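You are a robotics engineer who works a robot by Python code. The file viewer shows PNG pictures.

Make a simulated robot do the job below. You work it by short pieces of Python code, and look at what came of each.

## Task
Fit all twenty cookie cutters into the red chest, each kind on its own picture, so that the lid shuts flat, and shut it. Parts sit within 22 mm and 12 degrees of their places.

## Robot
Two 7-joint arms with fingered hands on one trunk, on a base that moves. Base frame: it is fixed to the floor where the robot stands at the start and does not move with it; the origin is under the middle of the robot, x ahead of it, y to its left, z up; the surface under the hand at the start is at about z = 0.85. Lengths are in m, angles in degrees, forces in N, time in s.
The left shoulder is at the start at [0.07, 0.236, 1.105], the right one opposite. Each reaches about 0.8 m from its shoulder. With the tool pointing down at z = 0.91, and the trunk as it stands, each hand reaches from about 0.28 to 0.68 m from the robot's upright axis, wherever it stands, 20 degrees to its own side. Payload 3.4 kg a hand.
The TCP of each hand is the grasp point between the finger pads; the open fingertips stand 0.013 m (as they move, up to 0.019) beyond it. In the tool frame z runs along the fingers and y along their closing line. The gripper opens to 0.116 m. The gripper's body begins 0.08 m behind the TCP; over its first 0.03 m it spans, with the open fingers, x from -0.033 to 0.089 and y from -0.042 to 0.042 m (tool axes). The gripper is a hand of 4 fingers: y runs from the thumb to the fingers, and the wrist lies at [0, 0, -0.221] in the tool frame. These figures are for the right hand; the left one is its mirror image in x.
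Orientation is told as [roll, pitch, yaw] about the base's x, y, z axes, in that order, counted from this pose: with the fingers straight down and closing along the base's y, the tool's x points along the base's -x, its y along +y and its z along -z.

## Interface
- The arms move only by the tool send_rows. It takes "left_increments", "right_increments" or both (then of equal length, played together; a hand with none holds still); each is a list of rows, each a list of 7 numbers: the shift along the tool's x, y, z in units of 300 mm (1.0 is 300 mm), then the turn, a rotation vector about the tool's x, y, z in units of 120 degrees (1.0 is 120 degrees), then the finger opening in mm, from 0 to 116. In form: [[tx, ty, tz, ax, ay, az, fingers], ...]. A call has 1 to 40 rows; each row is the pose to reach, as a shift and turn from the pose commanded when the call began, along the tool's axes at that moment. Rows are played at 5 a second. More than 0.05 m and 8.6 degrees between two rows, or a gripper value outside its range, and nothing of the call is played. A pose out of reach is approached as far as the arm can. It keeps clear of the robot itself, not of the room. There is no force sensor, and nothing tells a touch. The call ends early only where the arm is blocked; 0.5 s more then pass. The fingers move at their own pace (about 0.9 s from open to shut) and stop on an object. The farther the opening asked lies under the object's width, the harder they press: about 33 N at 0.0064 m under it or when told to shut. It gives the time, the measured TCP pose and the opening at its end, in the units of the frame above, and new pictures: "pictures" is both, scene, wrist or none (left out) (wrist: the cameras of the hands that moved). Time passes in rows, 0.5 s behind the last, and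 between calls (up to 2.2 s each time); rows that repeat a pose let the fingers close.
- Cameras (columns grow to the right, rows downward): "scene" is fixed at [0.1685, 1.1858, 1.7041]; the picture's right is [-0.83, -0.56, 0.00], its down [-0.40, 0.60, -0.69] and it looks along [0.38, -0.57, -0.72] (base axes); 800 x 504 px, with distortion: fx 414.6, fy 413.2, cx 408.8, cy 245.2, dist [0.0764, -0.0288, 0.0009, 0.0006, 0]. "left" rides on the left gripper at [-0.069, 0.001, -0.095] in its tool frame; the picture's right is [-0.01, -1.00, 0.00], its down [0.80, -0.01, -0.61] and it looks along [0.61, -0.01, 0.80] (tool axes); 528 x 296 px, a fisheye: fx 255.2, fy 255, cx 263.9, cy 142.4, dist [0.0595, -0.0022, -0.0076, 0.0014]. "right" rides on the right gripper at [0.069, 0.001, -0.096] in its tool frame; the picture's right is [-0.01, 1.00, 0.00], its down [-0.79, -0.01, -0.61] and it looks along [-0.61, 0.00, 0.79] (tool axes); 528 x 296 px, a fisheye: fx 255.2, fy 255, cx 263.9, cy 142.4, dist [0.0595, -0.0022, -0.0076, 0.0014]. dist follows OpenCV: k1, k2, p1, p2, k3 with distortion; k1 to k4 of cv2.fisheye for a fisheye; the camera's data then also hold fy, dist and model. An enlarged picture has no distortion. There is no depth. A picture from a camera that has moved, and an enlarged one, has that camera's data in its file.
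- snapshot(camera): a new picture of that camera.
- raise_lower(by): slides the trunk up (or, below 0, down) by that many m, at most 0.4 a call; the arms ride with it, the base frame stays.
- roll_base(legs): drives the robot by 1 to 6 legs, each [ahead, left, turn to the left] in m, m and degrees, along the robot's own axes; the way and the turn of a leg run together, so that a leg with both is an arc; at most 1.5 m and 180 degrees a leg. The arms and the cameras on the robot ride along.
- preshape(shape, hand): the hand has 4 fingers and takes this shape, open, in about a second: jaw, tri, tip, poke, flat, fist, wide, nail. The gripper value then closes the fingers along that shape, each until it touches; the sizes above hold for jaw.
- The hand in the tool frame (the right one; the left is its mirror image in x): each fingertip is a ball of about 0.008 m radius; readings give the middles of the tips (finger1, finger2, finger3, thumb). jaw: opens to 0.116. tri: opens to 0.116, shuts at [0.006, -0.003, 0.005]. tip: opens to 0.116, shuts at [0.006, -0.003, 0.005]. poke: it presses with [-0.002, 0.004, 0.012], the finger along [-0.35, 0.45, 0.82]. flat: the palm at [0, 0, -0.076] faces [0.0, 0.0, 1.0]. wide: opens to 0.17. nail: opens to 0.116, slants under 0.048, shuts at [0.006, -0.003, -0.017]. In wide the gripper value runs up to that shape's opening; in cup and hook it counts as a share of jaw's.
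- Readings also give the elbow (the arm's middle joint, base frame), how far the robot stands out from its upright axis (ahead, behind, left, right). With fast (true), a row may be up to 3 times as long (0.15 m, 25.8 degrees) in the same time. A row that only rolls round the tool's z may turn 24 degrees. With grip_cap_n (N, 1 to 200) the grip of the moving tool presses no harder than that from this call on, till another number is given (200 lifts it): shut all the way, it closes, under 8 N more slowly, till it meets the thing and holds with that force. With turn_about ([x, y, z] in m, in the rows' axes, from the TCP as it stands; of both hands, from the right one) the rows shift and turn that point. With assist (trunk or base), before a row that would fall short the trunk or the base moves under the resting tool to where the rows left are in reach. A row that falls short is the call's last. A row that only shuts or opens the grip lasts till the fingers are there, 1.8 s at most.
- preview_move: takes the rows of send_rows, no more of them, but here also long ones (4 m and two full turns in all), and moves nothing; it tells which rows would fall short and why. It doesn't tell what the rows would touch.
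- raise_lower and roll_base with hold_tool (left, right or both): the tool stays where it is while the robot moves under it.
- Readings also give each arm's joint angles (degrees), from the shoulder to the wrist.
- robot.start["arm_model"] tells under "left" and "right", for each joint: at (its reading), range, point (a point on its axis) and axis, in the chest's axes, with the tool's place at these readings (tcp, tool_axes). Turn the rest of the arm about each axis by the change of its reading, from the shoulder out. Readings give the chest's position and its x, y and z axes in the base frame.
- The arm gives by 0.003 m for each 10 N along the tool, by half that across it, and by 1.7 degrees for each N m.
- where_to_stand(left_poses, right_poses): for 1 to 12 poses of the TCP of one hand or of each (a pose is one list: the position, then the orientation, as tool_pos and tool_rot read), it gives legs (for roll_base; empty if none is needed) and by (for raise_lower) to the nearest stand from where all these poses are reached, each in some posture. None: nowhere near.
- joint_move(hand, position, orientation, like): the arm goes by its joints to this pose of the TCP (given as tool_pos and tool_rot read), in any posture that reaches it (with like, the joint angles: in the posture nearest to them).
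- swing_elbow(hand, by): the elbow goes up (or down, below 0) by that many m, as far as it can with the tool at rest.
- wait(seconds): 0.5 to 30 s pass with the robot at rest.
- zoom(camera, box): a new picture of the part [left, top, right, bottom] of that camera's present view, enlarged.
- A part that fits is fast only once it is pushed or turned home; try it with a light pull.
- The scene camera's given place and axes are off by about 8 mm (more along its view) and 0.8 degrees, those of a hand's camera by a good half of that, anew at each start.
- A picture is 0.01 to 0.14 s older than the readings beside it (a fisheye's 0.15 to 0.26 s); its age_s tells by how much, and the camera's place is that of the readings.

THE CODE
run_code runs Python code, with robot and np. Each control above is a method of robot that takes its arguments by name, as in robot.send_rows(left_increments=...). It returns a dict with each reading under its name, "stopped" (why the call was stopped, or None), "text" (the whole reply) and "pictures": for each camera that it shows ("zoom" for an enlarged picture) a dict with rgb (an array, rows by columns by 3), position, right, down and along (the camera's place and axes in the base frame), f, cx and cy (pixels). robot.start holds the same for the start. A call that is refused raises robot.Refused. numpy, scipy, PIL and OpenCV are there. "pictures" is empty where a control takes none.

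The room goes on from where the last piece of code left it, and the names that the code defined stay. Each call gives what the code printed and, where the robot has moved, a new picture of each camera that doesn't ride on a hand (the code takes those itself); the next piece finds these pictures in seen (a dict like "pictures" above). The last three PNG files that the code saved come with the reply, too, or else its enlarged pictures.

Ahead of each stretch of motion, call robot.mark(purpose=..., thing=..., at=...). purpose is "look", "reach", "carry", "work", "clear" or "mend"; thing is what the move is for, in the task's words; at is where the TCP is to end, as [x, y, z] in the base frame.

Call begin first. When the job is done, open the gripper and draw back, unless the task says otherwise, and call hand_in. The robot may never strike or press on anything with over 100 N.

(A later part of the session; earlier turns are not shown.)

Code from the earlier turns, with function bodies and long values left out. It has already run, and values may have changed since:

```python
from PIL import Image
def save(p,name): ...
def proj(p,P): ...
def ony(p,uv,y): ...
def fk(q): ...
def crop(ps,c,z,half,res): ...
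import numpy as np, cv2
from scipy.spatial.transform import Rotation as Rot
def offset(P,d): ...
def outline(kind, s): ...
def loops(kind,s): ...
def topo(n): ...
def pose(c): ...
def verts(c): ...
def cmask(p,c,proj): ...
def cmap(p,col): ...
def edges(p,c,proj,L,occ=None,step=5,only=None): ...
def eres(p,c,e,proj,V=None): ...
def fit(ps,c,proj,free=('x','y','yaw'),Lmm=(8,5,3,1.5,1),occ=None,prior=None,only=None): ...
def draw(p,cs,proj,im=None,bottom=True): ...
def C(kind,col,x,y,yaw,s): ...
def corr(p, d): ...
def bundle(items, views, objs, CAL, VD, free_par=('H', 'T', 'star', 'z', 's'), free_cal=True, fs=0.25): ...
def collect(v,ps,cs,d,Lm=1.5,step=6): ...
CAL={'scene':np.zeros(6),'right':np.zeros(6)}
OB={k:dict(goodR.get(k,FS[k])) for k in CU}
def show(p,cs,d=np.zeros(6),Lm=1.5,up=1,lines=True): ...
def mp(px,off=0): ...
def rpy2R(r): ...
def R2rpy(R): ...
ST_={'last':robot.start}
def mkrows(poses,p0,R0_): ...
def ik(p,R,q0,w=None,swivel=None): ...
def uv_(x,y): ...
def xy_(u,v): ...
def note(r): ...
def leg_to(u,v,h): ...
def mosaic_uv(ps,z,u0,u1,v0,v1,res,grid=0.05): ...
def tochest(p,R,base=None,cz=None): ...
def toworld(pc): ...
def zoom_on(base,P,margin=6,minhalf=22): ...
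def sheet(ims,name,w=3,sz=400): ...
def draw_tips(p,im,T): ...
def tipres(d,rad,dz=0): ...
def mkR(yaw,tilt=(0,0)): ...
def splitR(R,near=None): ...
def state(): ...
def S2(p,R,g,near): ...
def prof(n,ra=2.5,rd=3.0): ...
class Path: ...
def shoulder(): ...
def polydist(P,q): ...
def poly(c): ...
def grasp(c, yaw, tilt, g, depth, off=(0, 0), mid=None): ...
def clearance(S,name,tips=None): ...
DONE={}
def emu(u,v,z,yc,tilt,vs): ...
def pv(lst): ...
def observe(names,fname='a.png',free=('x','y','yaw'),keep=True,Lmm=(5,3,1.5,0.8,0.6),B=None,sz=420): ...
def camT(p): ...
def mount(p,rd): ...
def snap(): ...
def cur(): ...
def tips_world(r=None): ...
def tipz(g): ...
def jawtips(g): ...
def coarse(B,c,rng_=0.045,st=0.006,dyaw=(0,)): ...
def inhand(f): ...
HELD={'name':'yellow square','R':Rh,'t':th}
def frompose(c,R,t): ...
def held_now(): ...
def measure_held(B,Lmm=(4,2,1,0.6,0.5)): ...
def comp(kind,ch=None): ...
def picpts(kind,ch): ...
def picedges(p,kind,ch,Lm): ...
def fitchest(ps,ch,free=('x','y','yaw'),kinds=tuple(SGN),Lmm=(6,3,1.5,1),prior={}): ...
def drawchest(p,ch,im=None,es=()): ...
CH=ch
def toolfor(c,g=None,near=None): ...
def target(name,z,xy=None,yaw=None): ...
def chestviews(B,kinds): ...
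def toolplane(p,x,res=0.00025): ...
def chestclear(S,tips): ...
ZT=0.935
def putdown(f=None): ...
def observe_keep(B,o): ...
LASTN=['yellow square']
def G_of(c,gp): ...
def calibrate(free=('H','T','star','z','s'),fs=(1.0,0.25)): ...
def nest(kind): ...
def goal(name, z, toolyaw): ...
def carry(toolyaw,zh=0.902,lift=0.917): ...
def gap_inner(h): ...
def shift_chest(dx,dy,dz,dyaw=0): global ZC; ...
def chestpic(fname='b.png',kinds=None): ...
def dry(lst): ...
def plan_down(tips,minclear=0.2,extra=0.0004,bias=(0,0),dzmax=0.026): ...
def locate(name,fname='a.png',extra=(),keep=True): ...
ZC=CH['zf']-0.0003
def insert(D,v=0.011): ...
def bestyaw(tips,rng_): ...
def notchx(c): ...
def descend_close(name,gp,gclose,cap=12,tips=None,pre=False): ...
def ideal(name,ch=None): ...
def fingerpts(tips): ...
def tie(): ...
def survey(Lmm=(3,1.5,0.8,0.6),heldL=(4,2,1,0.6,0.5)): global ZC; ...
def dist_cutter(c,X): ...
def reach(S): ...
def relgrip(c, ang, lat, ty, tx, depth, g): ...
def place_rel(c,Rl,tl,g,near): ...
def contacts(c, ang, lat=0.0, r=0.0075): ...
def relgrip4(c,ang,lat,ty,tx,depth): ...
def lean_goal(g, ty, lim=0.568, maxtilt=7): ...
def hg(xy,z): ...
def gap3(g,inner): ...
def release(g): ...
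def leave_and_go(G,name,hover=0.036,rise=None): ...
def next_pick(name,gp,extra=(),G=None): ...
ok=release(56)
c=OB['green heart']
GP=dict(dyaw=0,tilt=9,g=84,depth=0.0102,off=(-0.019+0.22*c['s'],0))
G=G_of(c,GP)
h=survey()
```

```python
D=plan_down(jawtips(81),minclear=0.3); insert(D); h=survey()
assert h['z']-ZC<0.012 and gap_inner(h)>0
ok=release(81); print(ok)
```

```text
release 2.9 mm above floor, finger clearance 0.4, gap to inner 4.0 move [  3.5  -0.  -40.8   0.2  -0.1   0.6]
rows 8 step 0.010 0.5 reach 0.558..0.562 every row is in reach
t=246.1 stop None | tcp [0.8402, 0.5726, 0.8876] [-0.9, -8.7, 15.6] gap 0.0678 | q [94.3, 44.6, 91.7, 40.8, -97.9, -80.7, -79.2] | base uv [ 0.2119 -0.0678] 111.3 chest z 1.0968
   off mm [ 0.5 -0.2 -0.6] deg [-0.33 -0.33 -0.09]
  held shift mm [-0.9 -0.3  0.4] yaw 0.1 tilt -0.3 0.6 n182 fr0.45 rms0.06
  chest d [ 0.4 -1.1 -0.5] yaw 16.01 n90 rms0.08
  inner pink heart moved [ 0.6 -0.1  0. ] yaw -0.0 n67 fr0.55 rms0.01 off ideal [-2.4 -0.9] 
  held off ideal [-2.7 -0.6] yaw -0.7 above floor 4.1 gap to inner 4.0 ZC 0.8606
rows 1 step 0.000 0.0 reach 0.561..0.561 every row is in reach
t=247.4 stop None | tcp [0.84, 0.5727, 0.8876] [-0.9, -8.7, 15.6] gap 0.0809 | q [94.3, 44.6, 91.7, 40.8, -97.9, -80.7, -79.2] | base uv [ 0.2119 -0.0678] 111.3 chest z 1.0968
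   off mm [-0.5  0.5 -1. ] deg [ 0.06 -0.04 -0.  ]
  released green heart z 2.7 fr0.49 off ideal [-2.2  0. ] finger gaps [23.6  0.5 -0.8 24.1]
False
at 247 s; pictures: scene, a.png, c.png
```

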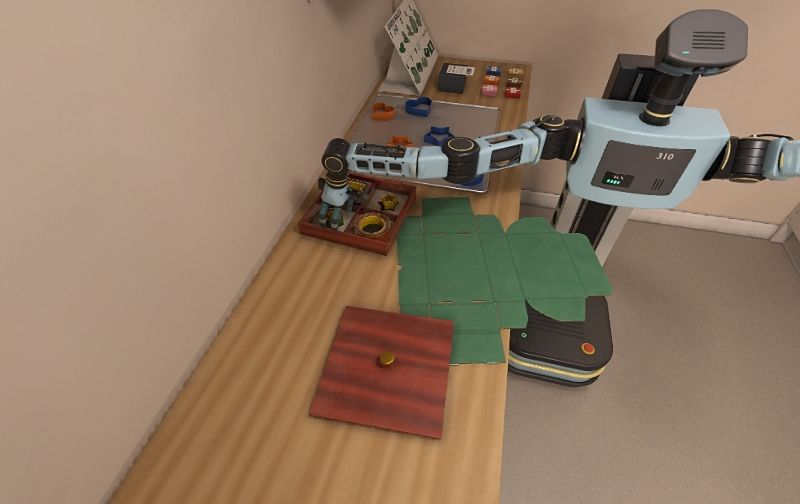

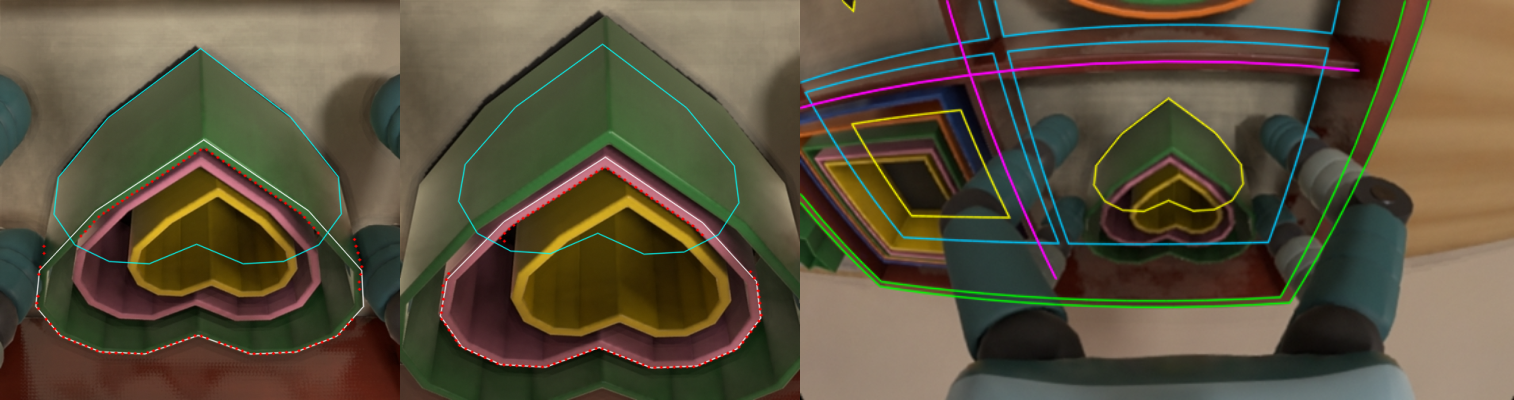

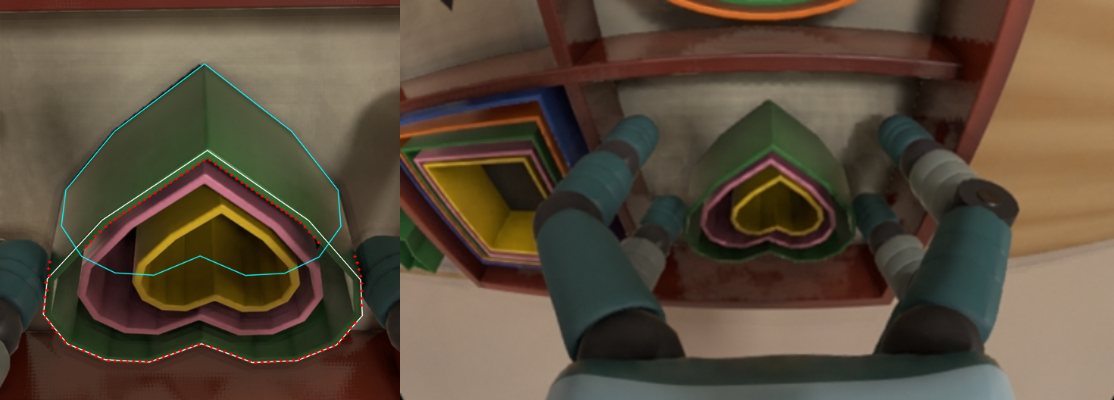

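```python
print(ST_['last']['right_fingertips'])
r=note(robot.wait(seconds=0.8)); print(r['right_fingertips'])
def seated(name):
    B=snap(); c=dict(OB[name],z=ZC,rx=0,ry=0); q=zoom_on(B,verts(c),margin=14); qc=corr(q,CAL['right'])
    f=fit([qc],c,proj,('x','y','z','yaw'),Lmm=(5,3,1.5,0.8,0.6),prior={'z':.5}); cl=dist_cutter(f,tips_world())
    print('  ',name,'z %.1f fr%.2f'%((f['z']-ZC)*1e3,f['frac']),'finger gaps',cl.round(1),'chest',round(chestclear(state(),np.array(ST_['last']['right_fingertips'])),1))
    Image.fromarray(np.hstack([cv2.resize(show(q,[f],CAL['right'],Lm=0.6),(400,400)),cv2.resize(B['rgb'],(714,400))])).save('c.png'); return f,cl
f,cl=seated('green heart')
```

```text
[[0.0196, 0.0476, 0.0046], [-0.0185, 0.0434, 0.006], [-0.0192, -0.043, 0.005], [0.0187, -0.0494, 0.0046]]
t=248.2 stop None | tcp [0.84, 0.5727, 0.8877] [-0.9, -8.7, 15.6] gap 0.0828 | q [94.3, 44.6, 91.7, 40.8, -97.9, -80.7, -79.2] | base uv [ 0.2119 -0.0678] 111.3 chest z 1.0968
[[0.0196, 0.0476, 0.0046], [-0.0186, 0.0485, 0.0045], [-0.0191, -0.048, 0.0053], [0.0187, -0.0494, 0.0046]]
   green heart z 1.4 fr0.47 finger gaps [24.4  5.9  4.1 24.5] chest -0.5
at 248 s; pictures: scene, c.png
```

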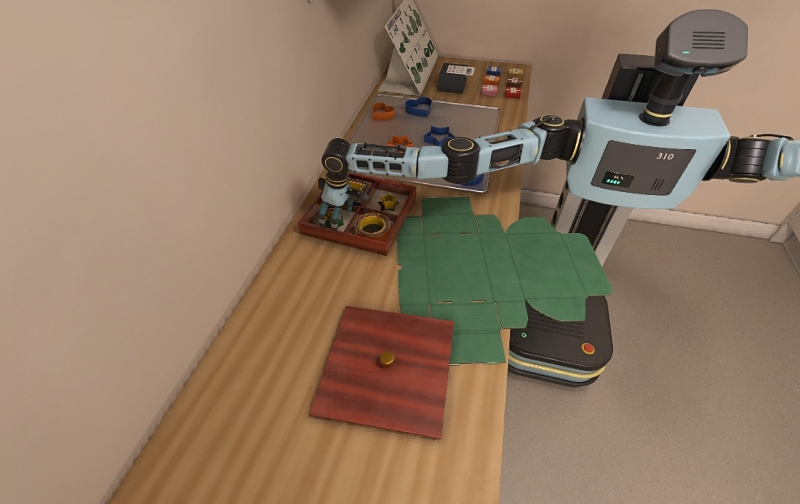

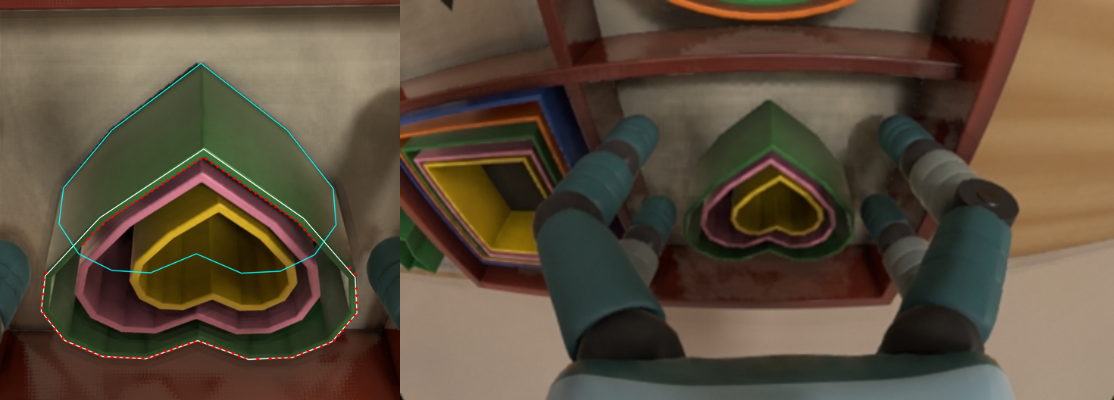

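```python
def release(g,hold=2):
    name=HELD['name']; LASTN[0]=name; S=state()
    robot.mark(purpose='clear',thing=name+' cookie cutter',at=[float(S[0]),float(S[1]),float(max(ZT,S[2]+0.025))])
    h=held_now(); r=Path().grip(g).hold(hold).go(); HELD['name']=None; DONE[name]=True; OB[name]=dict(h,z=ZC,rx=0,ry=0)
    for i in range(2):
        f,cl=seated(name); good=f['frac']>0.25 and abs(f['z']-ZC)<0.004
        ys=np.abs(np.array(ST_['last']['right_fingertips'])[:,1])
        if ys.max()-ys.min()<0.003 or i: break
        note(robot.wait(seconds=0.7))
    if good: OB[name]=dict(f,z=ZC)
    print('   off ideal',((np.array([f['x'],f['y']])-ideal(name))*1e3).round(1),'tips y',(ys*1e3).round(1))
    return good and cl.min()>0.0
OB['green heart']=dict(f,z=ZC)
c=OB['pink star']; GP=dict(dyaw=-36,tilt=0,g=51,depth=0.008,off=(0.019+notchx(c)+0.0002,0))
f=next_pick('pink star',GP,extra=('blue star',))
```

```text
own [5.1, 16.6, 16.6, 5.1] other (30.6, 'blue circle') depth [8. 8. 8. 8.]
rows 20 step 0.041 3.0 reach 0.319..0.563 every row is in reach
t=253.2 stop None | tcp [0.7123, 0.0242, 0.9123] [0.3, 0.3, -24.3] gap 0.0508 | q [117.8, 69.2, 61.6, 121.3, -99.4, -87.4, -146.8] | base uv [ 0.2119 -0.0678] 111.3 chest z 1.0992
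   off mm [ 3.7 -0.2 -3.9] deg [0.43 0.4  0.15]
  pink star      d= -0.6   0.5   0.1 yaw   0.4 n 317 fr0.70 rms0.07
  blue star      d= -0.6   1.1   0.1 yaw   0.2 n 250 fr0.62 rms0.07
at 253 s; pictures: scene, b.png, a.png
```

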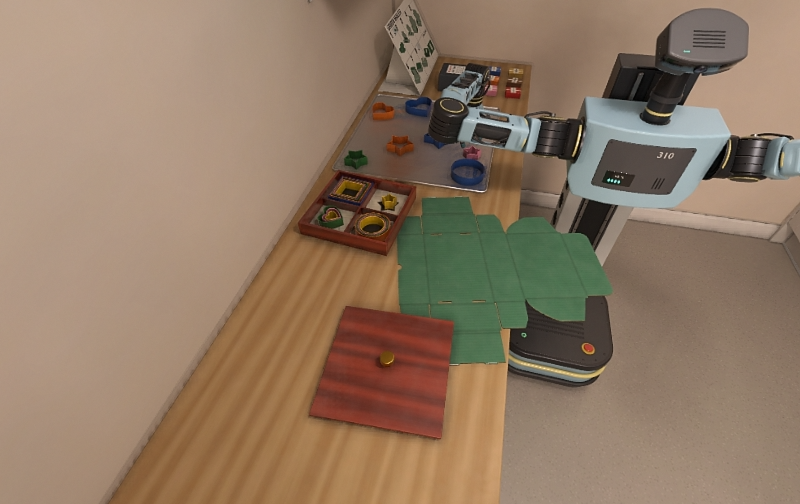

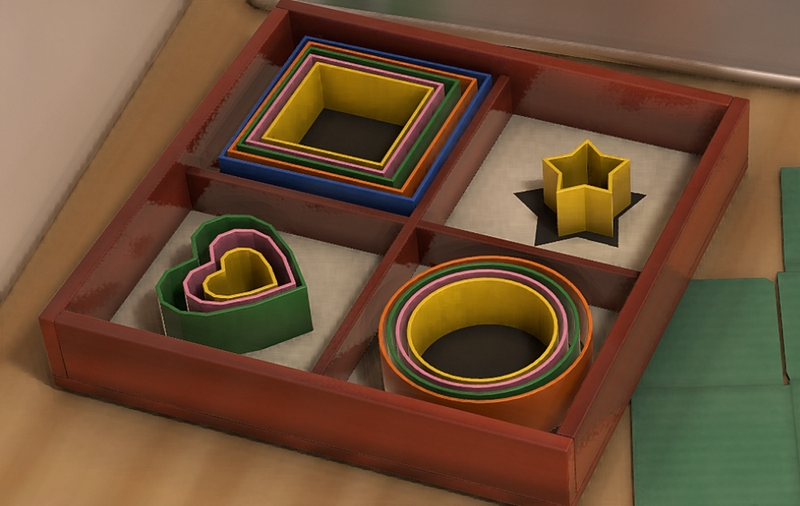

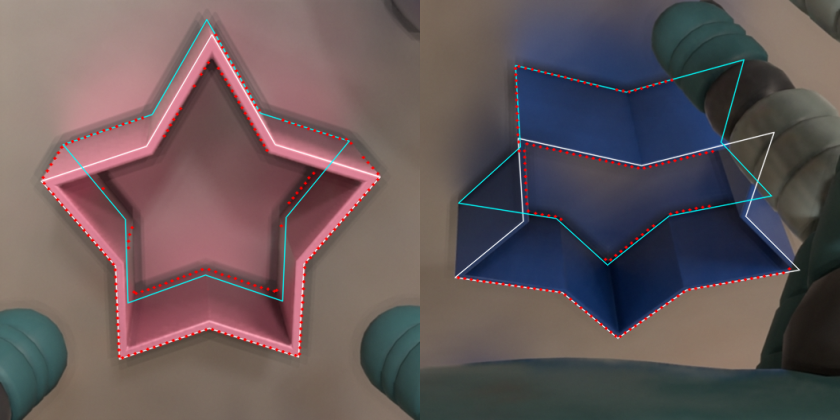

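```python
h=descend_close('pink star',GP,30,cap=12)
assert h['frac']>0.3 and abs(h['rx'])+abs(h['ry'])<4
carry(CH['yaw']+36); h=survey(); D=plan_down(jawtips(44),minclear=0.4)
```

```text
own [5.1, 16.6, 16.6, 5.1] other (29.7, 'blue circle') depth [8. 8. 8. 8.]
rows 7 step 0.012 0.1 reach 0.324..0.330 every row is in reach
t=256.4 stop None | tcp [0.7097, 0.0233, 0.8807] [-0.1, -0.2, -24.4] gap 0.0303 | q [119.6, 69.0, 66.1, 122.5, -96.5, -81.2, -147.3] | base uv [ 0.2119 -0.0678] 111.3 chest z 1.0992
   off mm [ 1.6 -1.7  0.4] deg [-0.04 -0.17 -0.14]
  tips [[0.0184, 0.0248, 0.0047], [-0.0186, 0.0166, 0.0028], [-0.0188, -0.0167, 0.0029], [0.0185, -0.0239, 0.0046]]
  held shift mm [ 0.9 -0.6  1.6] yaw -0.2 tilt -0.8 0.2 n302 fr0.71 rms0.08
  in hand [29.1993 -0.5917 26.1562]
rows 19 step 0.039 7.1 reach 0.322..0.463 every row is in reach
t=261.0 stop None | tcp [0.7818, 0.439, 0.9285] [0.5, 0.0, 51.9] gap 0.0295 | q [106.8, 28.6, 87.4, 86.1, -104.8, -86.0, -145.0] | base uv [ 0.2119 -0.0678] 111.3 chest z 1.0989
   off mm [-0.6 -0.6  0.4] deg [-0.23  0.07 -0.21]
  held shift mm [ 0.1  3.9 -2.4] yaw 0.6 tilt 5.8 -0.4 n225 fr0.53 rms0.10
  chest d [0.7 1.4 0.3] yaw 15.78 n56 rms0.07
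  inner yellow star moved [0.4 2.3 0.7] yaw 0.1 n238 fr0.75 rms0.08 off ideal [-0.7  2.9] 
  held off ideal [-1.3  0.8] yaw 0.4 above floor 38.0 gap to inner 3.2 ZC 0.8613
  release 4.9 mm above floor, finger clearance 0.5, gap to inner 2.8 move [  1.2   2.  -35.3  -0.4  -5.7   0.5]
at 261 s; pictures: scene, a.png
```

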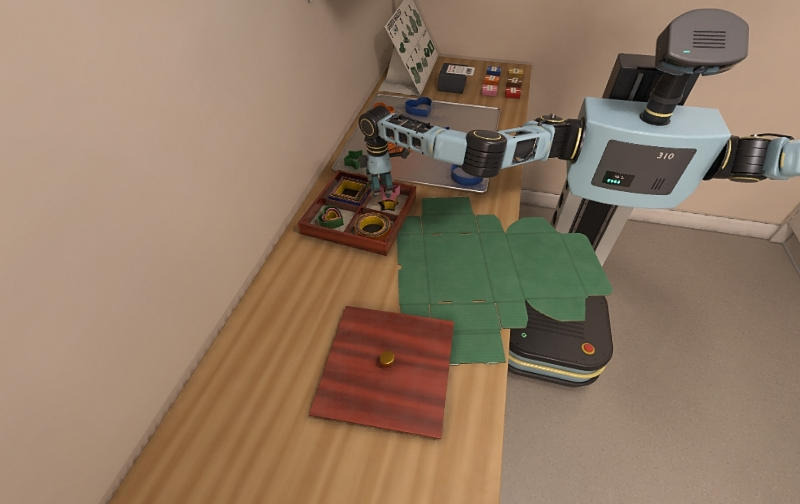

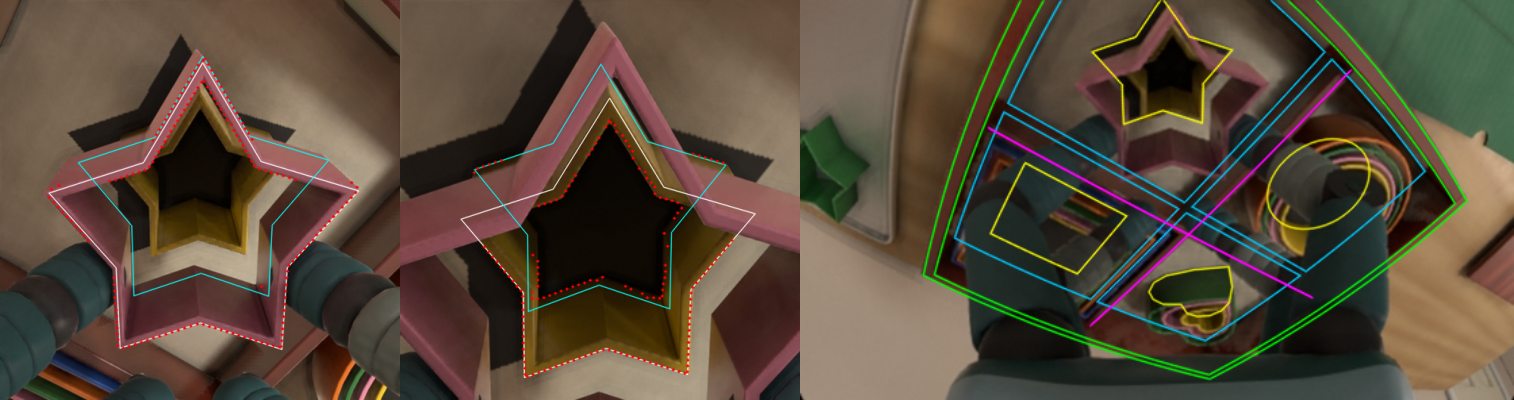

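```python
h=survey(heldL=(3,2,1.5,1,0.6,0.5)); h=survey(heldL=(2,1.5,1,0.6,0.5)); D=plan_down(jawtips(44),minclear=0.4)
```

```text
held shift mm [ 0.  0. -0.] yaw -0.0 tilt 5.8 -0.4 n239 fr0.55 rms0.10
  chest d [ 0.3 -0.9 -0.4] yaw 15.79 n57 rms0.07
  inner yellow star moved [-0. -0.  0.] yaw 0.1 n267 fr0.83 rms0.08 off ideal [-1.2  0.5] 
  held off ideal [-1.2  0.9] yaw 0.3 above floor 38.0 gap to inner 3.2 ZC 0.8613
  held shift mm [-0.  0. -0.] yaw 0.0 tilt 5.8 -0.4 n238 fr0.55 rms0.10
  chest d [ 0.3 -0.9 -0.4] yaw 15.79 n57 rms0.07
  inner yellow star moved [-0.1 -0.1  0.2] yaw 0.1 n232 fr0.73 rms0.06 off ideal [-1.2  0.4] 
  held off ideal [-1.2  1. ] yaw 0.3 above floor 37.7 gap to inner 3.0 ZC 0.8615
  release 4.9 mm above floor, finger clearance 0.5, gap to inner 2.8 move [  1.1   1.9 -35.   -0.4  -5.8   0.5]
at 261 s; pictures: a.png
```

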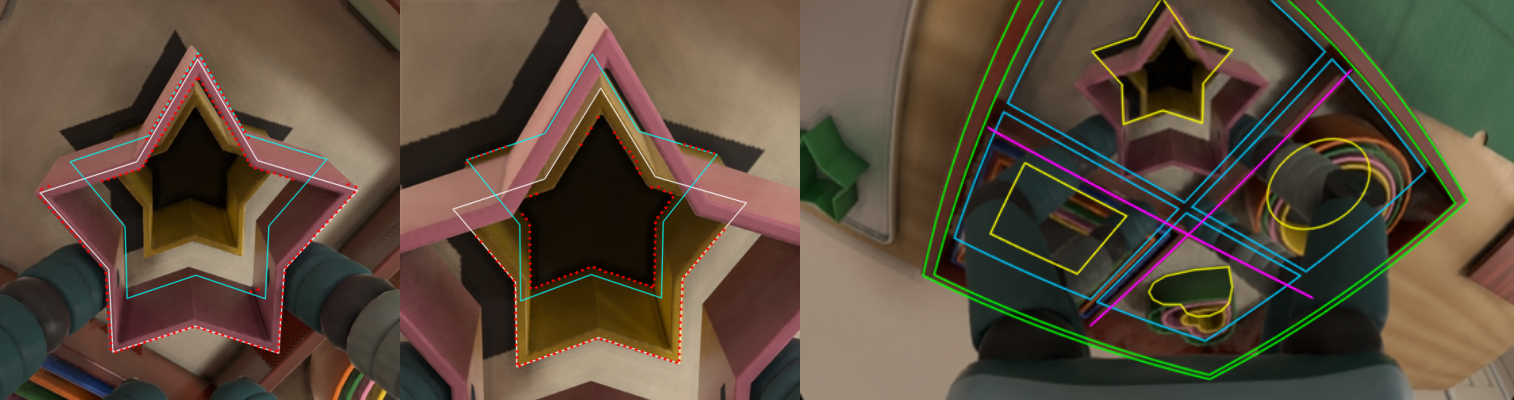

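```python
def multistart(B,c0,pitches=(-4,0,3,6,9),rolls=(-3,0,3),pivot=(0.019,0,0.005)):
    p=zoom_on(B,verts(c0),margin=14); q=corr(p,CAL['right']); cmap(q,c0['col']); pt,R=cur(); Ro,t=pose(c0); pv=pt+R@np.array(pivot); out=[]
    for a in pitches:
        for b in rolls:
            dR=Rot.from_rotvec(np.radians(a*R[:,1]+b*R[:,0])).as_matrix(); c=frompose(c0,dR@Ro,pv+dR@(t-pv))
            out.append(fit([q],c,proj,('x','y','z','yaw','rx','ry'),Lmm=(3,1.5,0.8,0.5),prior={'rx':.05,'ry':.05,'z':.05}))
    out.sort(key=lambda f:-f['n']); print([(f['n'],round(f['rx'],1),round(f['ry'],1),round(f['rms'],2)) for f in out[:6]]); return out[0],p
B=snap(); c0=frompose(OB['pink star'],cur()[1]@Rot.from_euler('z',0).as_matrix()@HELD['R'],held_now()['x']*np.array([1,0,0])+[0,held_now()['y'],held_now()['z']])
f,p=multistart(B,c0,pitches=(-4,-2,0,3),rolls=(-6,-3,0,3,6))
Image.fromarray(np.hstack([p['rgb'],show(p,[f],CAL['right'],Lm=0.6)])).save('a.png'); print(f)
```

```text
[(246, 1.7, -3.2, 0.08), (229, 6.5, -3.6, 0.08), (229, 6.5, -3.6, 0.08), (228, 5.8, -0.5, 0.1), (228, 5.8, -0.5, 0.1), (227, 6.5, -3.6, 0.08)]
{'kind': 'star', 'col': 'pink', 'x': 0.7652835936353131, 'y': 0.41651117750790256, 'z': 0.9011636486307995, 'yaw': 87.48061498222917, 's': 0.03257441821845786, 'n': 246, 'rms': 0.08330252817875641, 'frac': 0.5829383886255924, 'rx': 1.7295142232230314, 'ry': -3.2173987644817053}
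at 261 s; pictures: a.png
```

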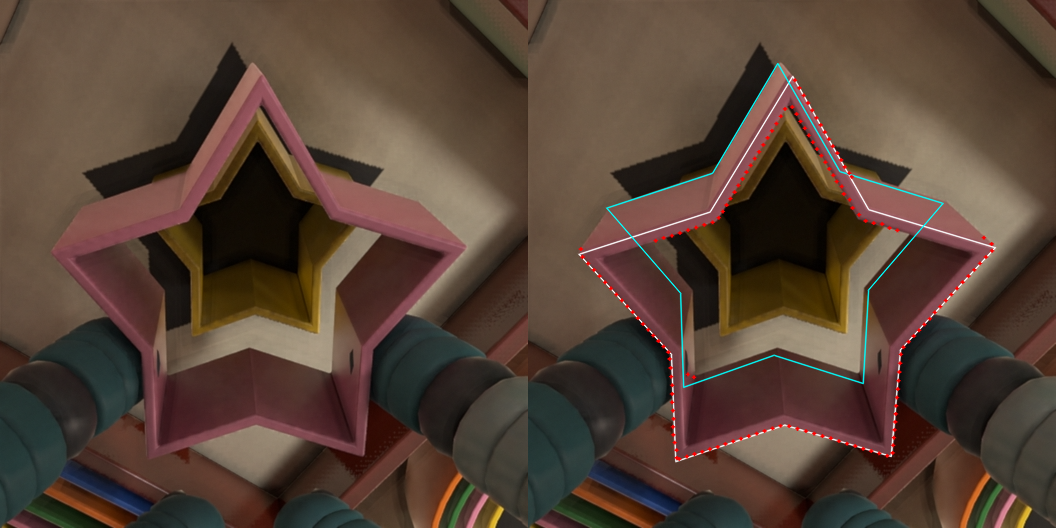

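```python
import inspect
print(f if not isinstance(f,dict) else {k:(np.round(v,4) if isinstance(v,(float,np.ndarray)) else v) for k,v in f.items()})
HELD['R'],HELD['t']=inhand(f)
print({k:v for k,v in HELD.items()})
D=plan_down(jawtips(44),minclear=0.4)
print(D)
print(state())
```

```text
{'kind': 'star', 'col': 'pink', 'x': 0.7653, 'y': 0.4165, 'z': 0.9012, 'yaw': 87.4806, 's': 0.0326, 'n': 246, 'rms': 0.0833, 'frac': 0.5829, 'rx': 1.7295, 'ry': -3.2174}
{'name': 'pink star', 'R': array([[-0.8123,  0.5801,  0.0606],
       [ 0.5825,  0.8121,  0.034 ],
       [-0.0295,  0.0629, -0.9976]]), 't': array([ 0.0276, -0.0007,  0.0266])}
  release 5.9 mm above floor, finger clearance 0.6, gap to inner 2.8 move [  1.    2.9 -35.4   0.5  -1.8   3.2]
[ 0.783   0.4414  0.8924 52.4199 -1.5657  3.666  30.    ]
[ 0.782   0.4386  0.9277 51.9009  0.1976  0.4629 30.    ]
at 261 s; pictures: none, as the robot has not moved
```

```python
insert(D)
h=survey()
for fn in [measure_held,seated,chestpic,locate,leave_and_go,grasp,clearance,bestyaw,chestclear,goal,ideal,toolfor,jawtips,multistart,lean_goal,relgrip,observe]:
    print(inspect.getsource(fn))
```

```text
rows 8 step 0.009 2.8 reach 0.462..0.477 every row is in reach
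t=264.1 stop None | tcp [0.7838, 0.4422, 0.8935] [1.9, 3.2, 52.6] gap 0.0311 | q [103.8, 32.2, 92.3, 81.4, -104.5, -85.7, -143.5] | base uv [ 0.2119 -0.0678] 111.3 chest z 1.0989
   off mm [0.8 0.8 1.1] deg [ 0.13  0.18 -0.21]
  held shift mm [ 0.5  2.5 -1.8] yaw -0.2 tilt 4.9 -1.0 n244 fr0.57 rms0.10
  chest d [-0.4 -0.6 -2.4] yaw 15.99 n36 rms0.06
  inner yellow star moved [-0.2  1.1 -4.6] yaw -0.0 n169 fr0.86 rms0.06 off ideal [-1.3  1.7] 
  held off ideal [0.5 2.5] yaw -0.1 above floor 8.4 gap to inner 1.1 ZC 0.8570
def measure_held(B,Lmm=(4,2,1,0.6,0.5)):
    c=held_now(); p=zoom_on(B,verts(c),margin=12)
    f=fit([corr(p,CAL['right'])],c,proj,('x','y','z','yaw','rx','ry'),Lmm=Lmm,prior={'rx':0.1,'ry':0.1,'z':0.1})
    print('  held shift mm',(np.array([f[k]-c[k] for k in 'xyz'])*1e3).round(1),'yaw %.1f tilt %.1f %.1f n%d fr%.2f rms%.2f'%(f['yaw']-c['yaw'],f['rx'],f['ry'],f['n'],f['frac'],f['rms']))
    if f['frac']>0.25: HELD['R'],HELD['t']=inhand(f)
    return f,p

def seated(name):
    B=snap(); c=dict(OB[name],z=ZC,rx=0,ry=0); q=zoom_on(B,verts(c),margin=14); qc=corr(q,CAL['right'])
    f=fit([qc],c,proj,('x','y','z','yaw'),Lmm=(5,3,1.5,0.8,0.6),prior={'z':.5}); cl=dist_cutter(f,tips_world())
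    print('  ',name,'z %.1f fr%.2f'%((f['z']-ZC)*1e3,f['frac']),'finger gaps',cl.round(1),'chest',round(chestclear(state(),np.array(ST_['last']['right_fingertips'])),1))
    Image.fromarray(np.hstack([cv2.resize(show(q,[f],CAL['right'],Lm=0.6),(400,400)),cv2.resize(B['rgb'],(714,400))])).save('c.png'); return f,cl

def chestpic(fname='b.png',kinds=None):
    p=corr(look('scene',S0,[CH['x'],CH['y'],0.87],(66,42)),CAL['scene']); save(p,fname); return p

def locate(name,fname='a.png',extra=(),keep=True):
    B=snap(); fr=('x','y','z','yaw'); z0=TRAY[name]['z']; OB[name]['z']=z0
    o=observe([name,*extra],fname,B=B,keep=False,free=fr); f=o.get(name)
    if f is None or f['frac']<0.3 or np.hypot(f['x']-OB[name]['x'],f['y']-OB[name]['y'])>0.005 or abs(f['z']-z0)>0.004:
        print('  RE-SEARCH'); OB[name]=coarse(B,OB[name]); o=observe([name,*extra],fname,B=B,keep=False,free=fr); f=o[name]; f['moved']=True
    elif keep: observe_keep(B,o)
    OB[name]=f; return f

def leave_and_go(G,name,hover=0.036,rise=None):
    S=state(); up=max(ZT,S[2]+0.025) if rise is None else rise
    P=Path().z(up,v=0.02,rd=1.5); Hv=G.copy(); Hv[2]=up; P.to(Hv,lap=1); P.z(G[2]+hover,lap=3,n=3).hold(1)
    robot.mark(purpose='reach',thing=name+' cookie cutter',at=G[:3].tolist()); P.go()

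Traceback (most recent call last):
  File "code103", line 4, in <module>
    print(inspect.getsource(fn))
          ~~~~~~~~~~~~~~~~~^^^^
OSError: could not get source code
at 264 s; pictures: scene, a.png
```

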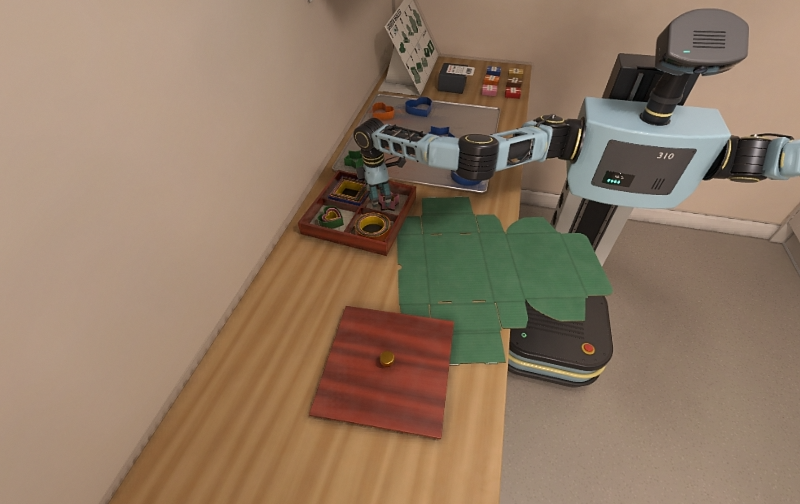

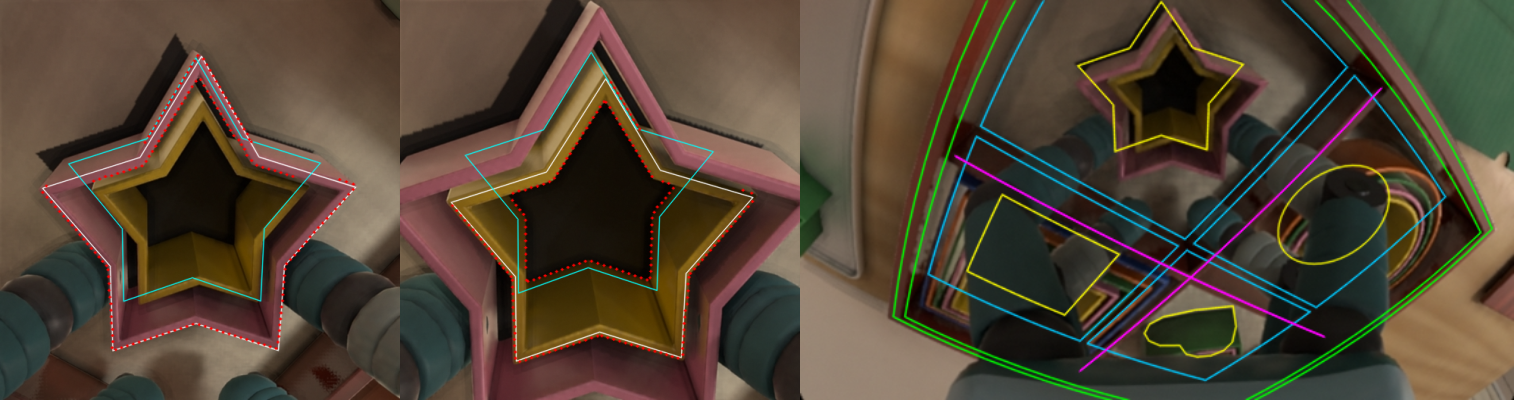

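```python
B=snap(); h=held_now(); q=zoom_on(B,verts(h),margin=10); save(q,'a.png'); print(q['rgb'].shape)
print(CH, ZC); print(OB['yellow star']); print(h)
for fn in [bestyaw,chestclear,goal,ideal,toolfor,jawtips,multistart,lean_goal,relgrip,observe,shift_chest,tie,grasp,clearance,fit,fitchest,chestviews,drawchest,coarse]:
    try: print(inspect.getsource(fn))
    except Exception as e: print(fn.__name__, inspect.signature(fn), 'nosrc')
```

```text
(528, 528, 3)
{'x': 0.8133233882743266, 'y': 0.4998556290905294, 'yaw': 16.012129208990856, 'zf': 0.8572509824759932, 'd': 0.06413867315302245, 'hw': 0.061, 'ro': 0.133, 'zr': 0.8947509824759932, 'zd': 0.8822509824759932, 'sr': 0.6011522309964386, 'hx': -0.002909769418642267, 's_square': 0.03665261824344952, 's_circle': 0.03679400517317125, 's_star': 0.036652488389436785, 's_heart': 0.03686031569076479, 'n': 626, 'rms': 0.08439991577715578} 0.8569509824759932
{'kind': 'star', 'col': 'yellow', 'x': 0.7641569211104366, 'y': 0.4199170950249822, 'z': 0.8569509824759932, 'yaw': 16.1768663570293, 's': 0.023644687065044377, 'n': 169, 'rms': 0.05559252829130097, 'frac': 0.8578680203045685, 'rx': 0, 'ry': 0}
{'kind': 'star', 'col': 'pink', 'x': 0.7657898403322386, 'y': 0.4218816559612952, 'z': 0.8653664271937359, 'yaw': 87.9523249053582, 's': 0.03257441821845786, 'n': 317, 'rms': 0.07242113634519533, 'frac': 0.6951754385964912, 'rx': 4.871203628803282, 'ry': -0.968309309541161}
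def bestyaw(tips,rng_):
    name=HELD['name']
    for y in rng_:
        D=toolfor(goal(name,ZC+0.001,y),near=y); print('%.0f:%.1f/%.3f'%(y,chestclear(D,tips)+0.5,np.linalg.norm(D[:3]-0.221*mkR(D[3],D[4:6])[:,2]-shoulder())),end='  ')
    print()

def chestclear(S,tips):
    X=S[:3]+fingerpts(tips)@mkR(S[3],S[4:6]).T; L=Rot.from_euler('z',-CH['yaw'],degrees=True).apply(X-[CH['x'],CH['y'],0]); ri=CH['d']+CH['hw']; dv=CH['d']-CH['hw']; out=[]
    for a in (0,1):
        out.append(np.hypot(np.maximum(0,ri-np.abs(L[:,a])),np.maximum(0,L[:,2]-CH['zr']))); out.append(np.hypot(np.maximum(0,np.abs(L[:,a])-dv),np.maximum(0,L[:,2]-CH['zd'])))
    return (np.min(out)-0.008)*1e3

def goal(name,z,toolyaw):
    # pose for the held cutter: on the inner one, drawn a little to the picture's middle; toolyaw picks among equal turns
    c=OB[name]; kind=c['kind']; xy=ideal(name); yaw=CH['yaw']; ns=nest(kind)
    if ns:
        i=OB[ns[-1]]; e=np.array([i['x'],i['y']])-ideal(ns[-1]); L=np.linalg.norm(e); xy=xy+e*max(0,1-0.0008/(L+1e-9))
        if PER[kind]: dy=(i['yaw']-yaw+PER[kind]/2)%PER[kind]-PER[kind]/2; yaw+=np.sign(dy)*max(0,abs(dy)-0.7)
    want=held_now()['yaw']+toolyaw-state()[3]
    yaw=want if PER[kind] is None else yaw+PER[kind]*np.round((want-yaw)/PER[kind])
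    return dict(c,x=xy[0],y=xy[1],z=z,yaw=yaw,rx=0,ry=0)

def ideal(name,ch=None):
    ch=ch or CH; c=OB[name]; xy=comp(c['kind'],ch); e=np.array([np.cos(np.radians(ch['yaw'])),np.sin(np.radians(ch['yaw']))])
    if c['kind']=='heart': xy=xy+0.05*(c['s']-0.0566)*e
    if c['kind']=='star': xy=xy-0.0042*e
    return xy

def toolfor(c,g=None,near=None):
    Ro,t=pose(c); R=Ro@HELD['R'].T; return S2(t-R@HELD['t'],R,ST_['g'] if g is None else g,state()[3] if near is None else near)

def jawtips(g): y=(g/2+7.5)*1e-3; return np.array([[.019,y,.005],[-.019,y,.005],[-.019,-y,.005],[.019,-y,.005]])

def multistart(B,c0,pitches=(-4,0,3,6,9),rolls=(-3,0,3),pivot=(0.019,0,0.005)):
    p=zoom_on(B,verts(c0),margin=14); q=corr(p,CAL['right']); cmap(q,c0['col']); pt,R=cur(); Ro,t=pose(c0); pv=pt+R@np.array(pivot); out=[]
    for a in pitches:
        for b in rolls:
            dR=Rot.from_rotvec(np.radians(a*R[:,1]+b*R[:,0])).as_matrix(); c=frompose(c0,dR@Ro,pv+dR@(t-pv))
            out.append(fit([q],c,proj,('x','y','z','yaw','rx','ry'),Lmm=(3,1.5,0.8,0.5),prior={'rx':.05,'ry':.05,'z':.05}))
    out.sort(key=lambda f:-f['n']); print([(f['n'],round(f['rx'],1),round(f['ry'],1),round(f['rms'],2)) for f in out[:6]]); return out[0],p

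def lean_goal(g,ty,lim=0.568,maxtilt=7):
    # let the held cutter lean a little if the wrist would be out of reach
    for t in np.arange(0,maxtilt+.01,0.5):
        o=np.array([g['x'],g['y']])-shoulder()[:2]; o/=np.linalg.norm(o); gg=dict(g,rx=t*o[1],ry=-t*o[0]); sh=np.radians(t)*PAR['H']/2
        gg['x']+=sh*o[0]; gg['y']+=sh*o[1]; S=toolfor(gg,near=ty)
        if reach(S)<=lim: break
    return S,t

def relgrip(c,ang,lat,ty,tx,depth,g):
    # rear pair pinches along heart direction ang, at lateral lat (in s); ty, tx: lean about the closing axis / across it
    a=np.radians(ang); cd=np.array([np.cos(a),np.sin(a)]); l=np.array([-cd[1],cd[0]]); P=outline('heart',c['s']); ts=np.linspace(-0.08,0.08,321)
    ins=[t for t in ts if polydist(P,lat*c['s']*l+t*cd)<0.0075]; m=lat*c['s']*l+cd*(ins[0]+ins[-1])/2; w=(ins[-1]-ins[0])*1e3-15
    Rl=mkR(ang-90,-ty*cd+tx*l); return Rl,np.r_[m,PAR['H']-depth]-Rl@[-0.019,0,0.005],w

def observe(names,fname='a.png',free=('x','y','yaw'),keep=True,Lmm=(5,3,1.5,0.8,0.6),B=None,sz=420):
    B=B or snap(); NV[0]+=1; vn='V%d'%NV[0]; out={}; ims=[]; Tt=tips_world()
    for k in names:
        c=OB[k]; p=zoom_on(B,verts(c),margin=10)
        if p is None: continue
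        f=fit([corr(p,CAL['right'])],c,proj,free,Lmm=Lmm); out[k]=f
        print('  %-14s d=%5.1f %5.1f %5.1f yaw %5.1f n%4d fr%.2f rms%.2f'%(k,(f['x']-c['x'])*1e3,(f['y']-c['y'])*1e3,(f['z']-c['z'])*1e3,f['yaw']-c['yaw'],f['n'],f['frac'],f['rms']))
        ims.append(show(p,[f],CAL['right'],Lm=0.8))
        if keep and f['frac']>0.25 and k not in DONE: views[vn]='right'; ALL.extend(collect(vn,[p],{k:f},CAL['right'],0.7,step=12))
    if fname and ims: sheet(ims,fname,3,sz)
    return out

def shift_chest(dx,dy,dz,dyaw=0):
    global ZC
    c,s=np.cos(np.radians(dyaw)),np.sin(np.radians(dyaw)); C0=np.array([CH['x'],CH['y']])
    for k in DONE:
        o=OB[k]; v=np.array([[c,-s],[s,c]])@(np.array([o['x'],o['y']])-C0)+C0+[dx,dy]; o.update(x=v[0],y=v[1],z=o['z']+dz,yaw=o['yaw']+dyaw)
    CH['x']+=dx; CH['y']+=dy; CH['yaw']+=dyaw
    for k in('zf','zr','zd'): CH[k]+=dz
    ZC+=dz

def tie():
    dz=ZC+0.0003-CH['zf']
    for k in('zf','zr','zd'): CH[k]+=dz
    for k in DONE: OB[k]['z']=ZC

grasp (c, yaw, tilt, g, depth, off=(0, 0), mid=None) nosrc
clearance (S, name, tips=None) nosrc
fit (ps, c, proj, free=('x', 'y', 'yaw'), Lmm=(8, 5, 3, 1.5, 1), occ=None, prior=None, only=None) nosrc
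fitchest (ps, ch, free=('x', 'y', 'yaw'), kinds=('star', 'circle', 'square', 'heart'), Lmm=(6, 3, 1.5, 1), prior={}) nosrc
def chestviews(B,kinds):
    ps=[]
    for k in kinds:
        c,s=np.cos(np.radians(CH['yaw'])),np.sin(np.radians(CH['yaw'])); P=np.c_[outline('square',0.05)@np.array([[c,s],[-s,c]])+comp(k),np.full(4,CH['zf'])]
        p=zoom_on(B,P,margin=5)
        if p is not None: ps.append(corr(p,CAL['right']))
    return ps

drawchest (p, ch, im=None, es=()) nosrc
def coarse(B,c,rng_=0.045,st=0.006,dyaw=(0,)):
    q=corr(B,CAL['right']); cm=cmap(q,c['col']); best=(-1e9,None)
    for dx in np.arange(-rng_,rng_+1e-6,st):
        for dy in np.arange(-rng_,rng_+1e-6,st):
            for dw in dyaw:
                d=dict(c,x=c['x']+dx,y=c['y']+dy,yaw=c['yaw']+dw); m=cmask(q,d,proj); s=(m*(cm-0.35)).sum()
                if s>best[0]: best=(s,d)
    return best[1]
at 264 s; pictures: a.png
```

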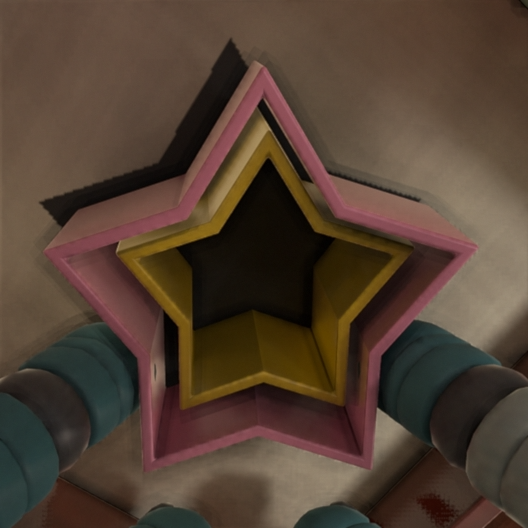

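```python
shift_chest(0.0002,-0.0011,0.0043); tie(); print(ZC,CH['x'],CH['y'])
ok=release(44); print(ok)
chestpic()
```

```text
0.8612509824759932 0.8135233882743266 0.4987556290905294
rows 3 step 0.000 0.0 reach 0.475..0.475 every row is in reach
t=266.0 stop None | tcp [0.7837, 0.4417, 0.8937] [1.9, 3.2, 52.6] gap 0.0431 | q [103.8, 32.2, 92.3, 81.4, -104.5, -85.7, -143.5] | base uv [ 0.2119 -0.0678] 111.3 chest z 1.0989
   off mm [ 0.7 -0.6  1.5] deg [0.03 0.05 0.03]
   pink star z -0.8 fr0.57 finger gaps [ 2.1 14.3 15.6  4.1] chest 0.5
   off ideal [0.1 2.3] tips y [29.8 28.6 29.3 30.4]
True
at 266 s; pictures: scene, c.png, b.png
```

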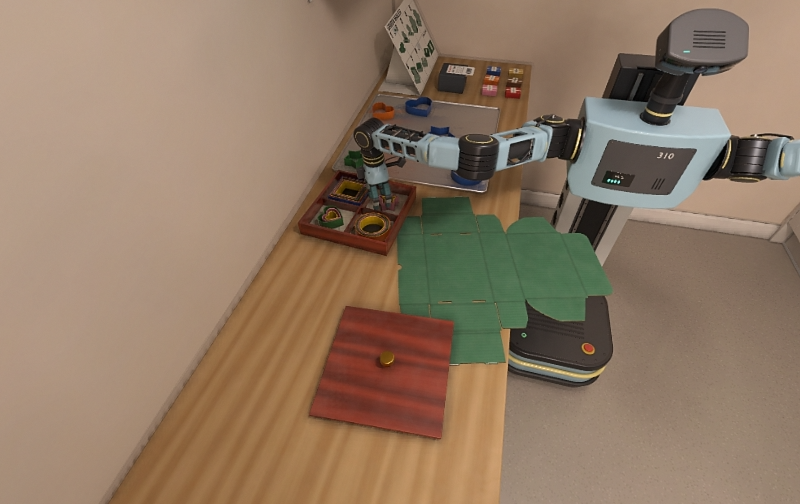

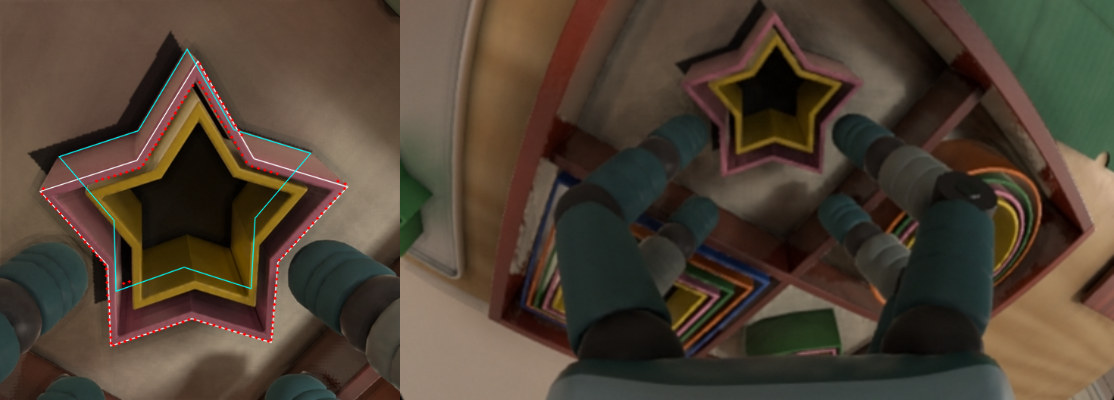

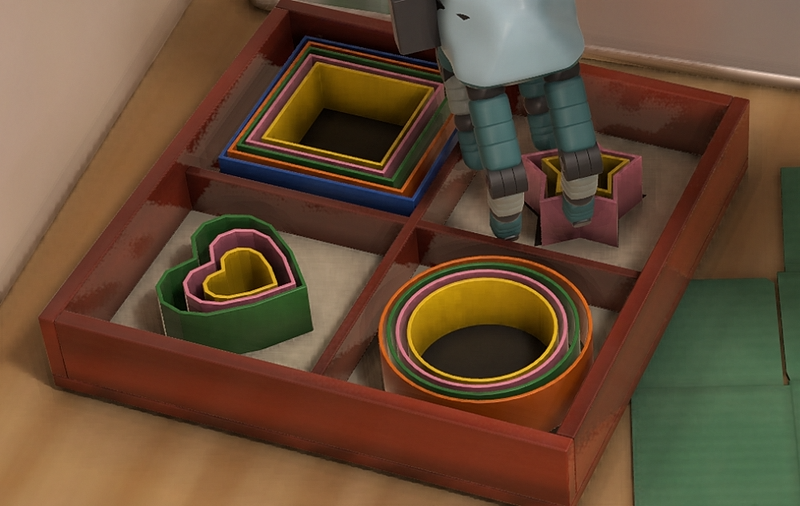

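```python
print(outline('star',0.0416).round(4)); print(state(), shoulder(), ZT)
for nm in ['green star','orange star','blue star']:
    c=OB[nm]; print(nm, {k:round(c[k],4) for k in('x','y','z','yaw','s')})
    K,cd,l=contacts(c,0); print('  contacts',(K*1e3).round(1))
    for depth in (0.006,0.010):
        row=[]
        for j in range(10):
            Rl,tl,w=relgrip4(c,36*(j%2)*5,0,0,0,depth)   # ang 0 or 180
            yaw=CH['yaw']+72*(j//2)
            xy=ideal(nm)
            for dz in np.arange(0,0.03,0.001):
                g=dict(c,x=xy[0],y=xy[1],z=ZC+dz,yaw=yaw,rx=0,ry=0); S=place_rel(g,Rl,tl,w,0)
                if chestclear(S,jawtips(w+8))>0.5: break
            row.append('%.0f:%d'%(S[3],dz*1e3))
        print('  depth',depth,'w %.1f'%w,row)
```

```text
[[ 0.0416  0.    ]
 [ 0.0201  0.0146]
 [ 0.0129  0.0396]
 [-0.0077  0.0237]
 [-0.0337  0.0245]
 [-0.0249  0.    ]
 [-0.0337 -0.0245]
 [-0.0077 -0.0237]
 [ 0.0129 -0.0396]
 [ 0.0201 -0.0146]]
[ 0.783   0.4419  0.8925 52.4935 -1.4516  3.4178 44.    ] [0.4151 0.1642 1.0986] 0.935
green star {'x': 0.9998, 'y': 0.2958, 'z': 0.8536, 'yaw': -13.526, 's': 0.0416}
  contacts [[-39.5  27. ]
 [-39.5  27. ]]
  depth 0.006 w 51.5 ['-74:3', '106:3', '-2:1', '178:1', '70:0', '-110:0', '142:0', '-38:0', '-146:0', '34:0']
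  depth 0.01 w 51.5 ['-74:7', '106:7', '-2:5', '178:5', '70:0', '-110:0', '142:0', '-38:0', '-146:0', '34:0']
orange star {'x': 0.9255, 'y': 0.1349, 'z': 0.8536, 'yaw': -18.4239, 's': 0.0506}
  contacts [[-45.   35.5]
 [-45.   35.5]]
  depth 0.006 w 65.5 ['-74:18', '106:18', '-2:15', '178:15', '70:0', '-110:0', '142:0', '-38:0', '-146:3', '34:3']
  depth 0.01 w 65.5 ['-74:22', '106:22', '-2:19', '178:19', '70:0', '-110:0', '142:0', '-38:0', '-146:7', '34:7']
blue star {'x': 0.838, 'y': 0.0047, 'z': 0.8536, 'yaw': -23.5573, 's': 0.0596}
  contacts [[-50.  45.]
 [-50.  45.]]
  depth 0.006 w 80.0 ['-74:23', '106:23', '-2:22', '178:22', '70:21', '-110:21', '142:21', '-38:21', '-146:15', '34:15']
  depth 0.01 w 80.0 ['-74:27', '106:27', '-2:26', '178:26', '70:25', '-110:25', '142:25', '-38:25', '-146:19', '34:19']
at 266 s; pictures: none, as the robot has not moved
```

```python
_G_of0=G_of
def G_of(c,gp):
    if 'rel' in gp: return place_rel(dict(c,rx=0,ry=0),*gp['rel'],gp['g'],gp['near'])
    return _G_of0(c,gp)
def relheight(nm,Rl,tl,g,yaw,mc=0.5):
    c=OB[nm]; xy=ideal(nm)
    for dz in np.arange(0,0.035,0.0005):
        S=place_rel(dict(c,x=xy[0],y=xy[1],z=ZC+dz,yaw=yaw,rx=0,ry=0),Rl,tl,g,0)
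        if chestclear(S,jawtips(g))>mc: break
    return dz,S
nm='green star'; c=OB[nm]
for ty,tx in [(0,0),(8,0),(-8,0),(8,2),(8,-2),(-8,2),(-8,-2)]:
    Rl,tl,w=relgrip4(c,108,0,ty,tx,0.008); G=place_rel(c,Rl,tl,w+14,0)
    print(ty,tx,G.round(3),'reach %.3f'%reach(G),[ (lambda d,S:'%.0f:%.1f/%.3f'%(S[3],d*1e3,reach(S)))(*relheight(nm,Rl,tl,w+8,y)) for y in (CH['yaw'],CH['yaw']-72)])
```

```text
0 0 [ 0.999  0.302  0.88   4.474  0.    -0.    65.5  ] reach 0.600 ['34:0.0/0.433', '-38:0.0/0.439']
8 0 [ 0.999  0.302  0.88   4.474  0.624 -7.976 65.5  ] reach 0.569 ['34:0.0/0.402', '-38:0.0/0.431']
-8 0 [ 1.     0.302  0.88   4.474 -0.624  7.976 65.5  ] reach 0.631 ['34:0.0/0.465', '-38:0.0/0.449']
8 2 [ 0.999  0.302  0.88   4.474 -1.37  -8.132 65.5  ] reach 0.570 ['34:0.0/0.402', '-38:0.0/0.439']
8 -2 [ 0.999  0.302  0.88   4.474  2.618 -7.82  65.5  ] reach 0.568 ['34:0.0/0.401', '-38:0.0/0.424']
-8 2 [ 1.     0.302  0.88   4.474 -2.618  7.82  65.5  ] reach 0.632 ['34:0.0/0.465', '-38:0.0/0.456']
-8 -2 [ 1.     0.302  0.88   4.474  1.37   8.132 65.5  ] reach 0.630 ['34:0.0/0.464', '-38:0.0/0.441']
at 266 s; pictures: none, as the robot has not moved
```

```python
nm='green star'; Rl,tl,w=relgrip4(OB[nm],108,0,8.5,-1,0.008)
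GP=dict(rel=(Rl,tl),g=w+14,near=5,depth=0.008)
f=next_pick(nm,GP); print(f)
```

```text
own [6.0, 6.0, 3.3, 3.2] other (81.5, 'orange star') depth [10.1  4.5  5.9 11.5]
rows 13 step 0.038 7.3 reach 0.475..0.568 every row is in reach
t=268.9 stop None | tcp [0.9975, 0.3021, 0.9153] [1.1, -8.3, 4.5] gap 0.0651 | q [114.4, 79.7, 67.3, 33.8, -91.2, -84.8, -97.7] | base uv [ 0.2119 -0.0678] 111.3 chest z 1.1003
   off mm [-1.   0.2 -0.9] deg [0.11 0.09 0.21]
  green star     d=  1.0  -0.7  -0.9 yaw  -0.5 n 245 fr0.56 rms0.05
{'kind': 'star', 'col': 'green', 'x': 1.0008008927917575, 'y': 0.295100614748339, 'z': 0.8526878824889748, 'yaw': -14.021962480431128, 's': 0.04163538255059735, 'n': 245, 'rms': 0.054196082774592765, 'frac': 0.5645161290322581}
at 269 s; pictures: scene, b.png, a.png
```

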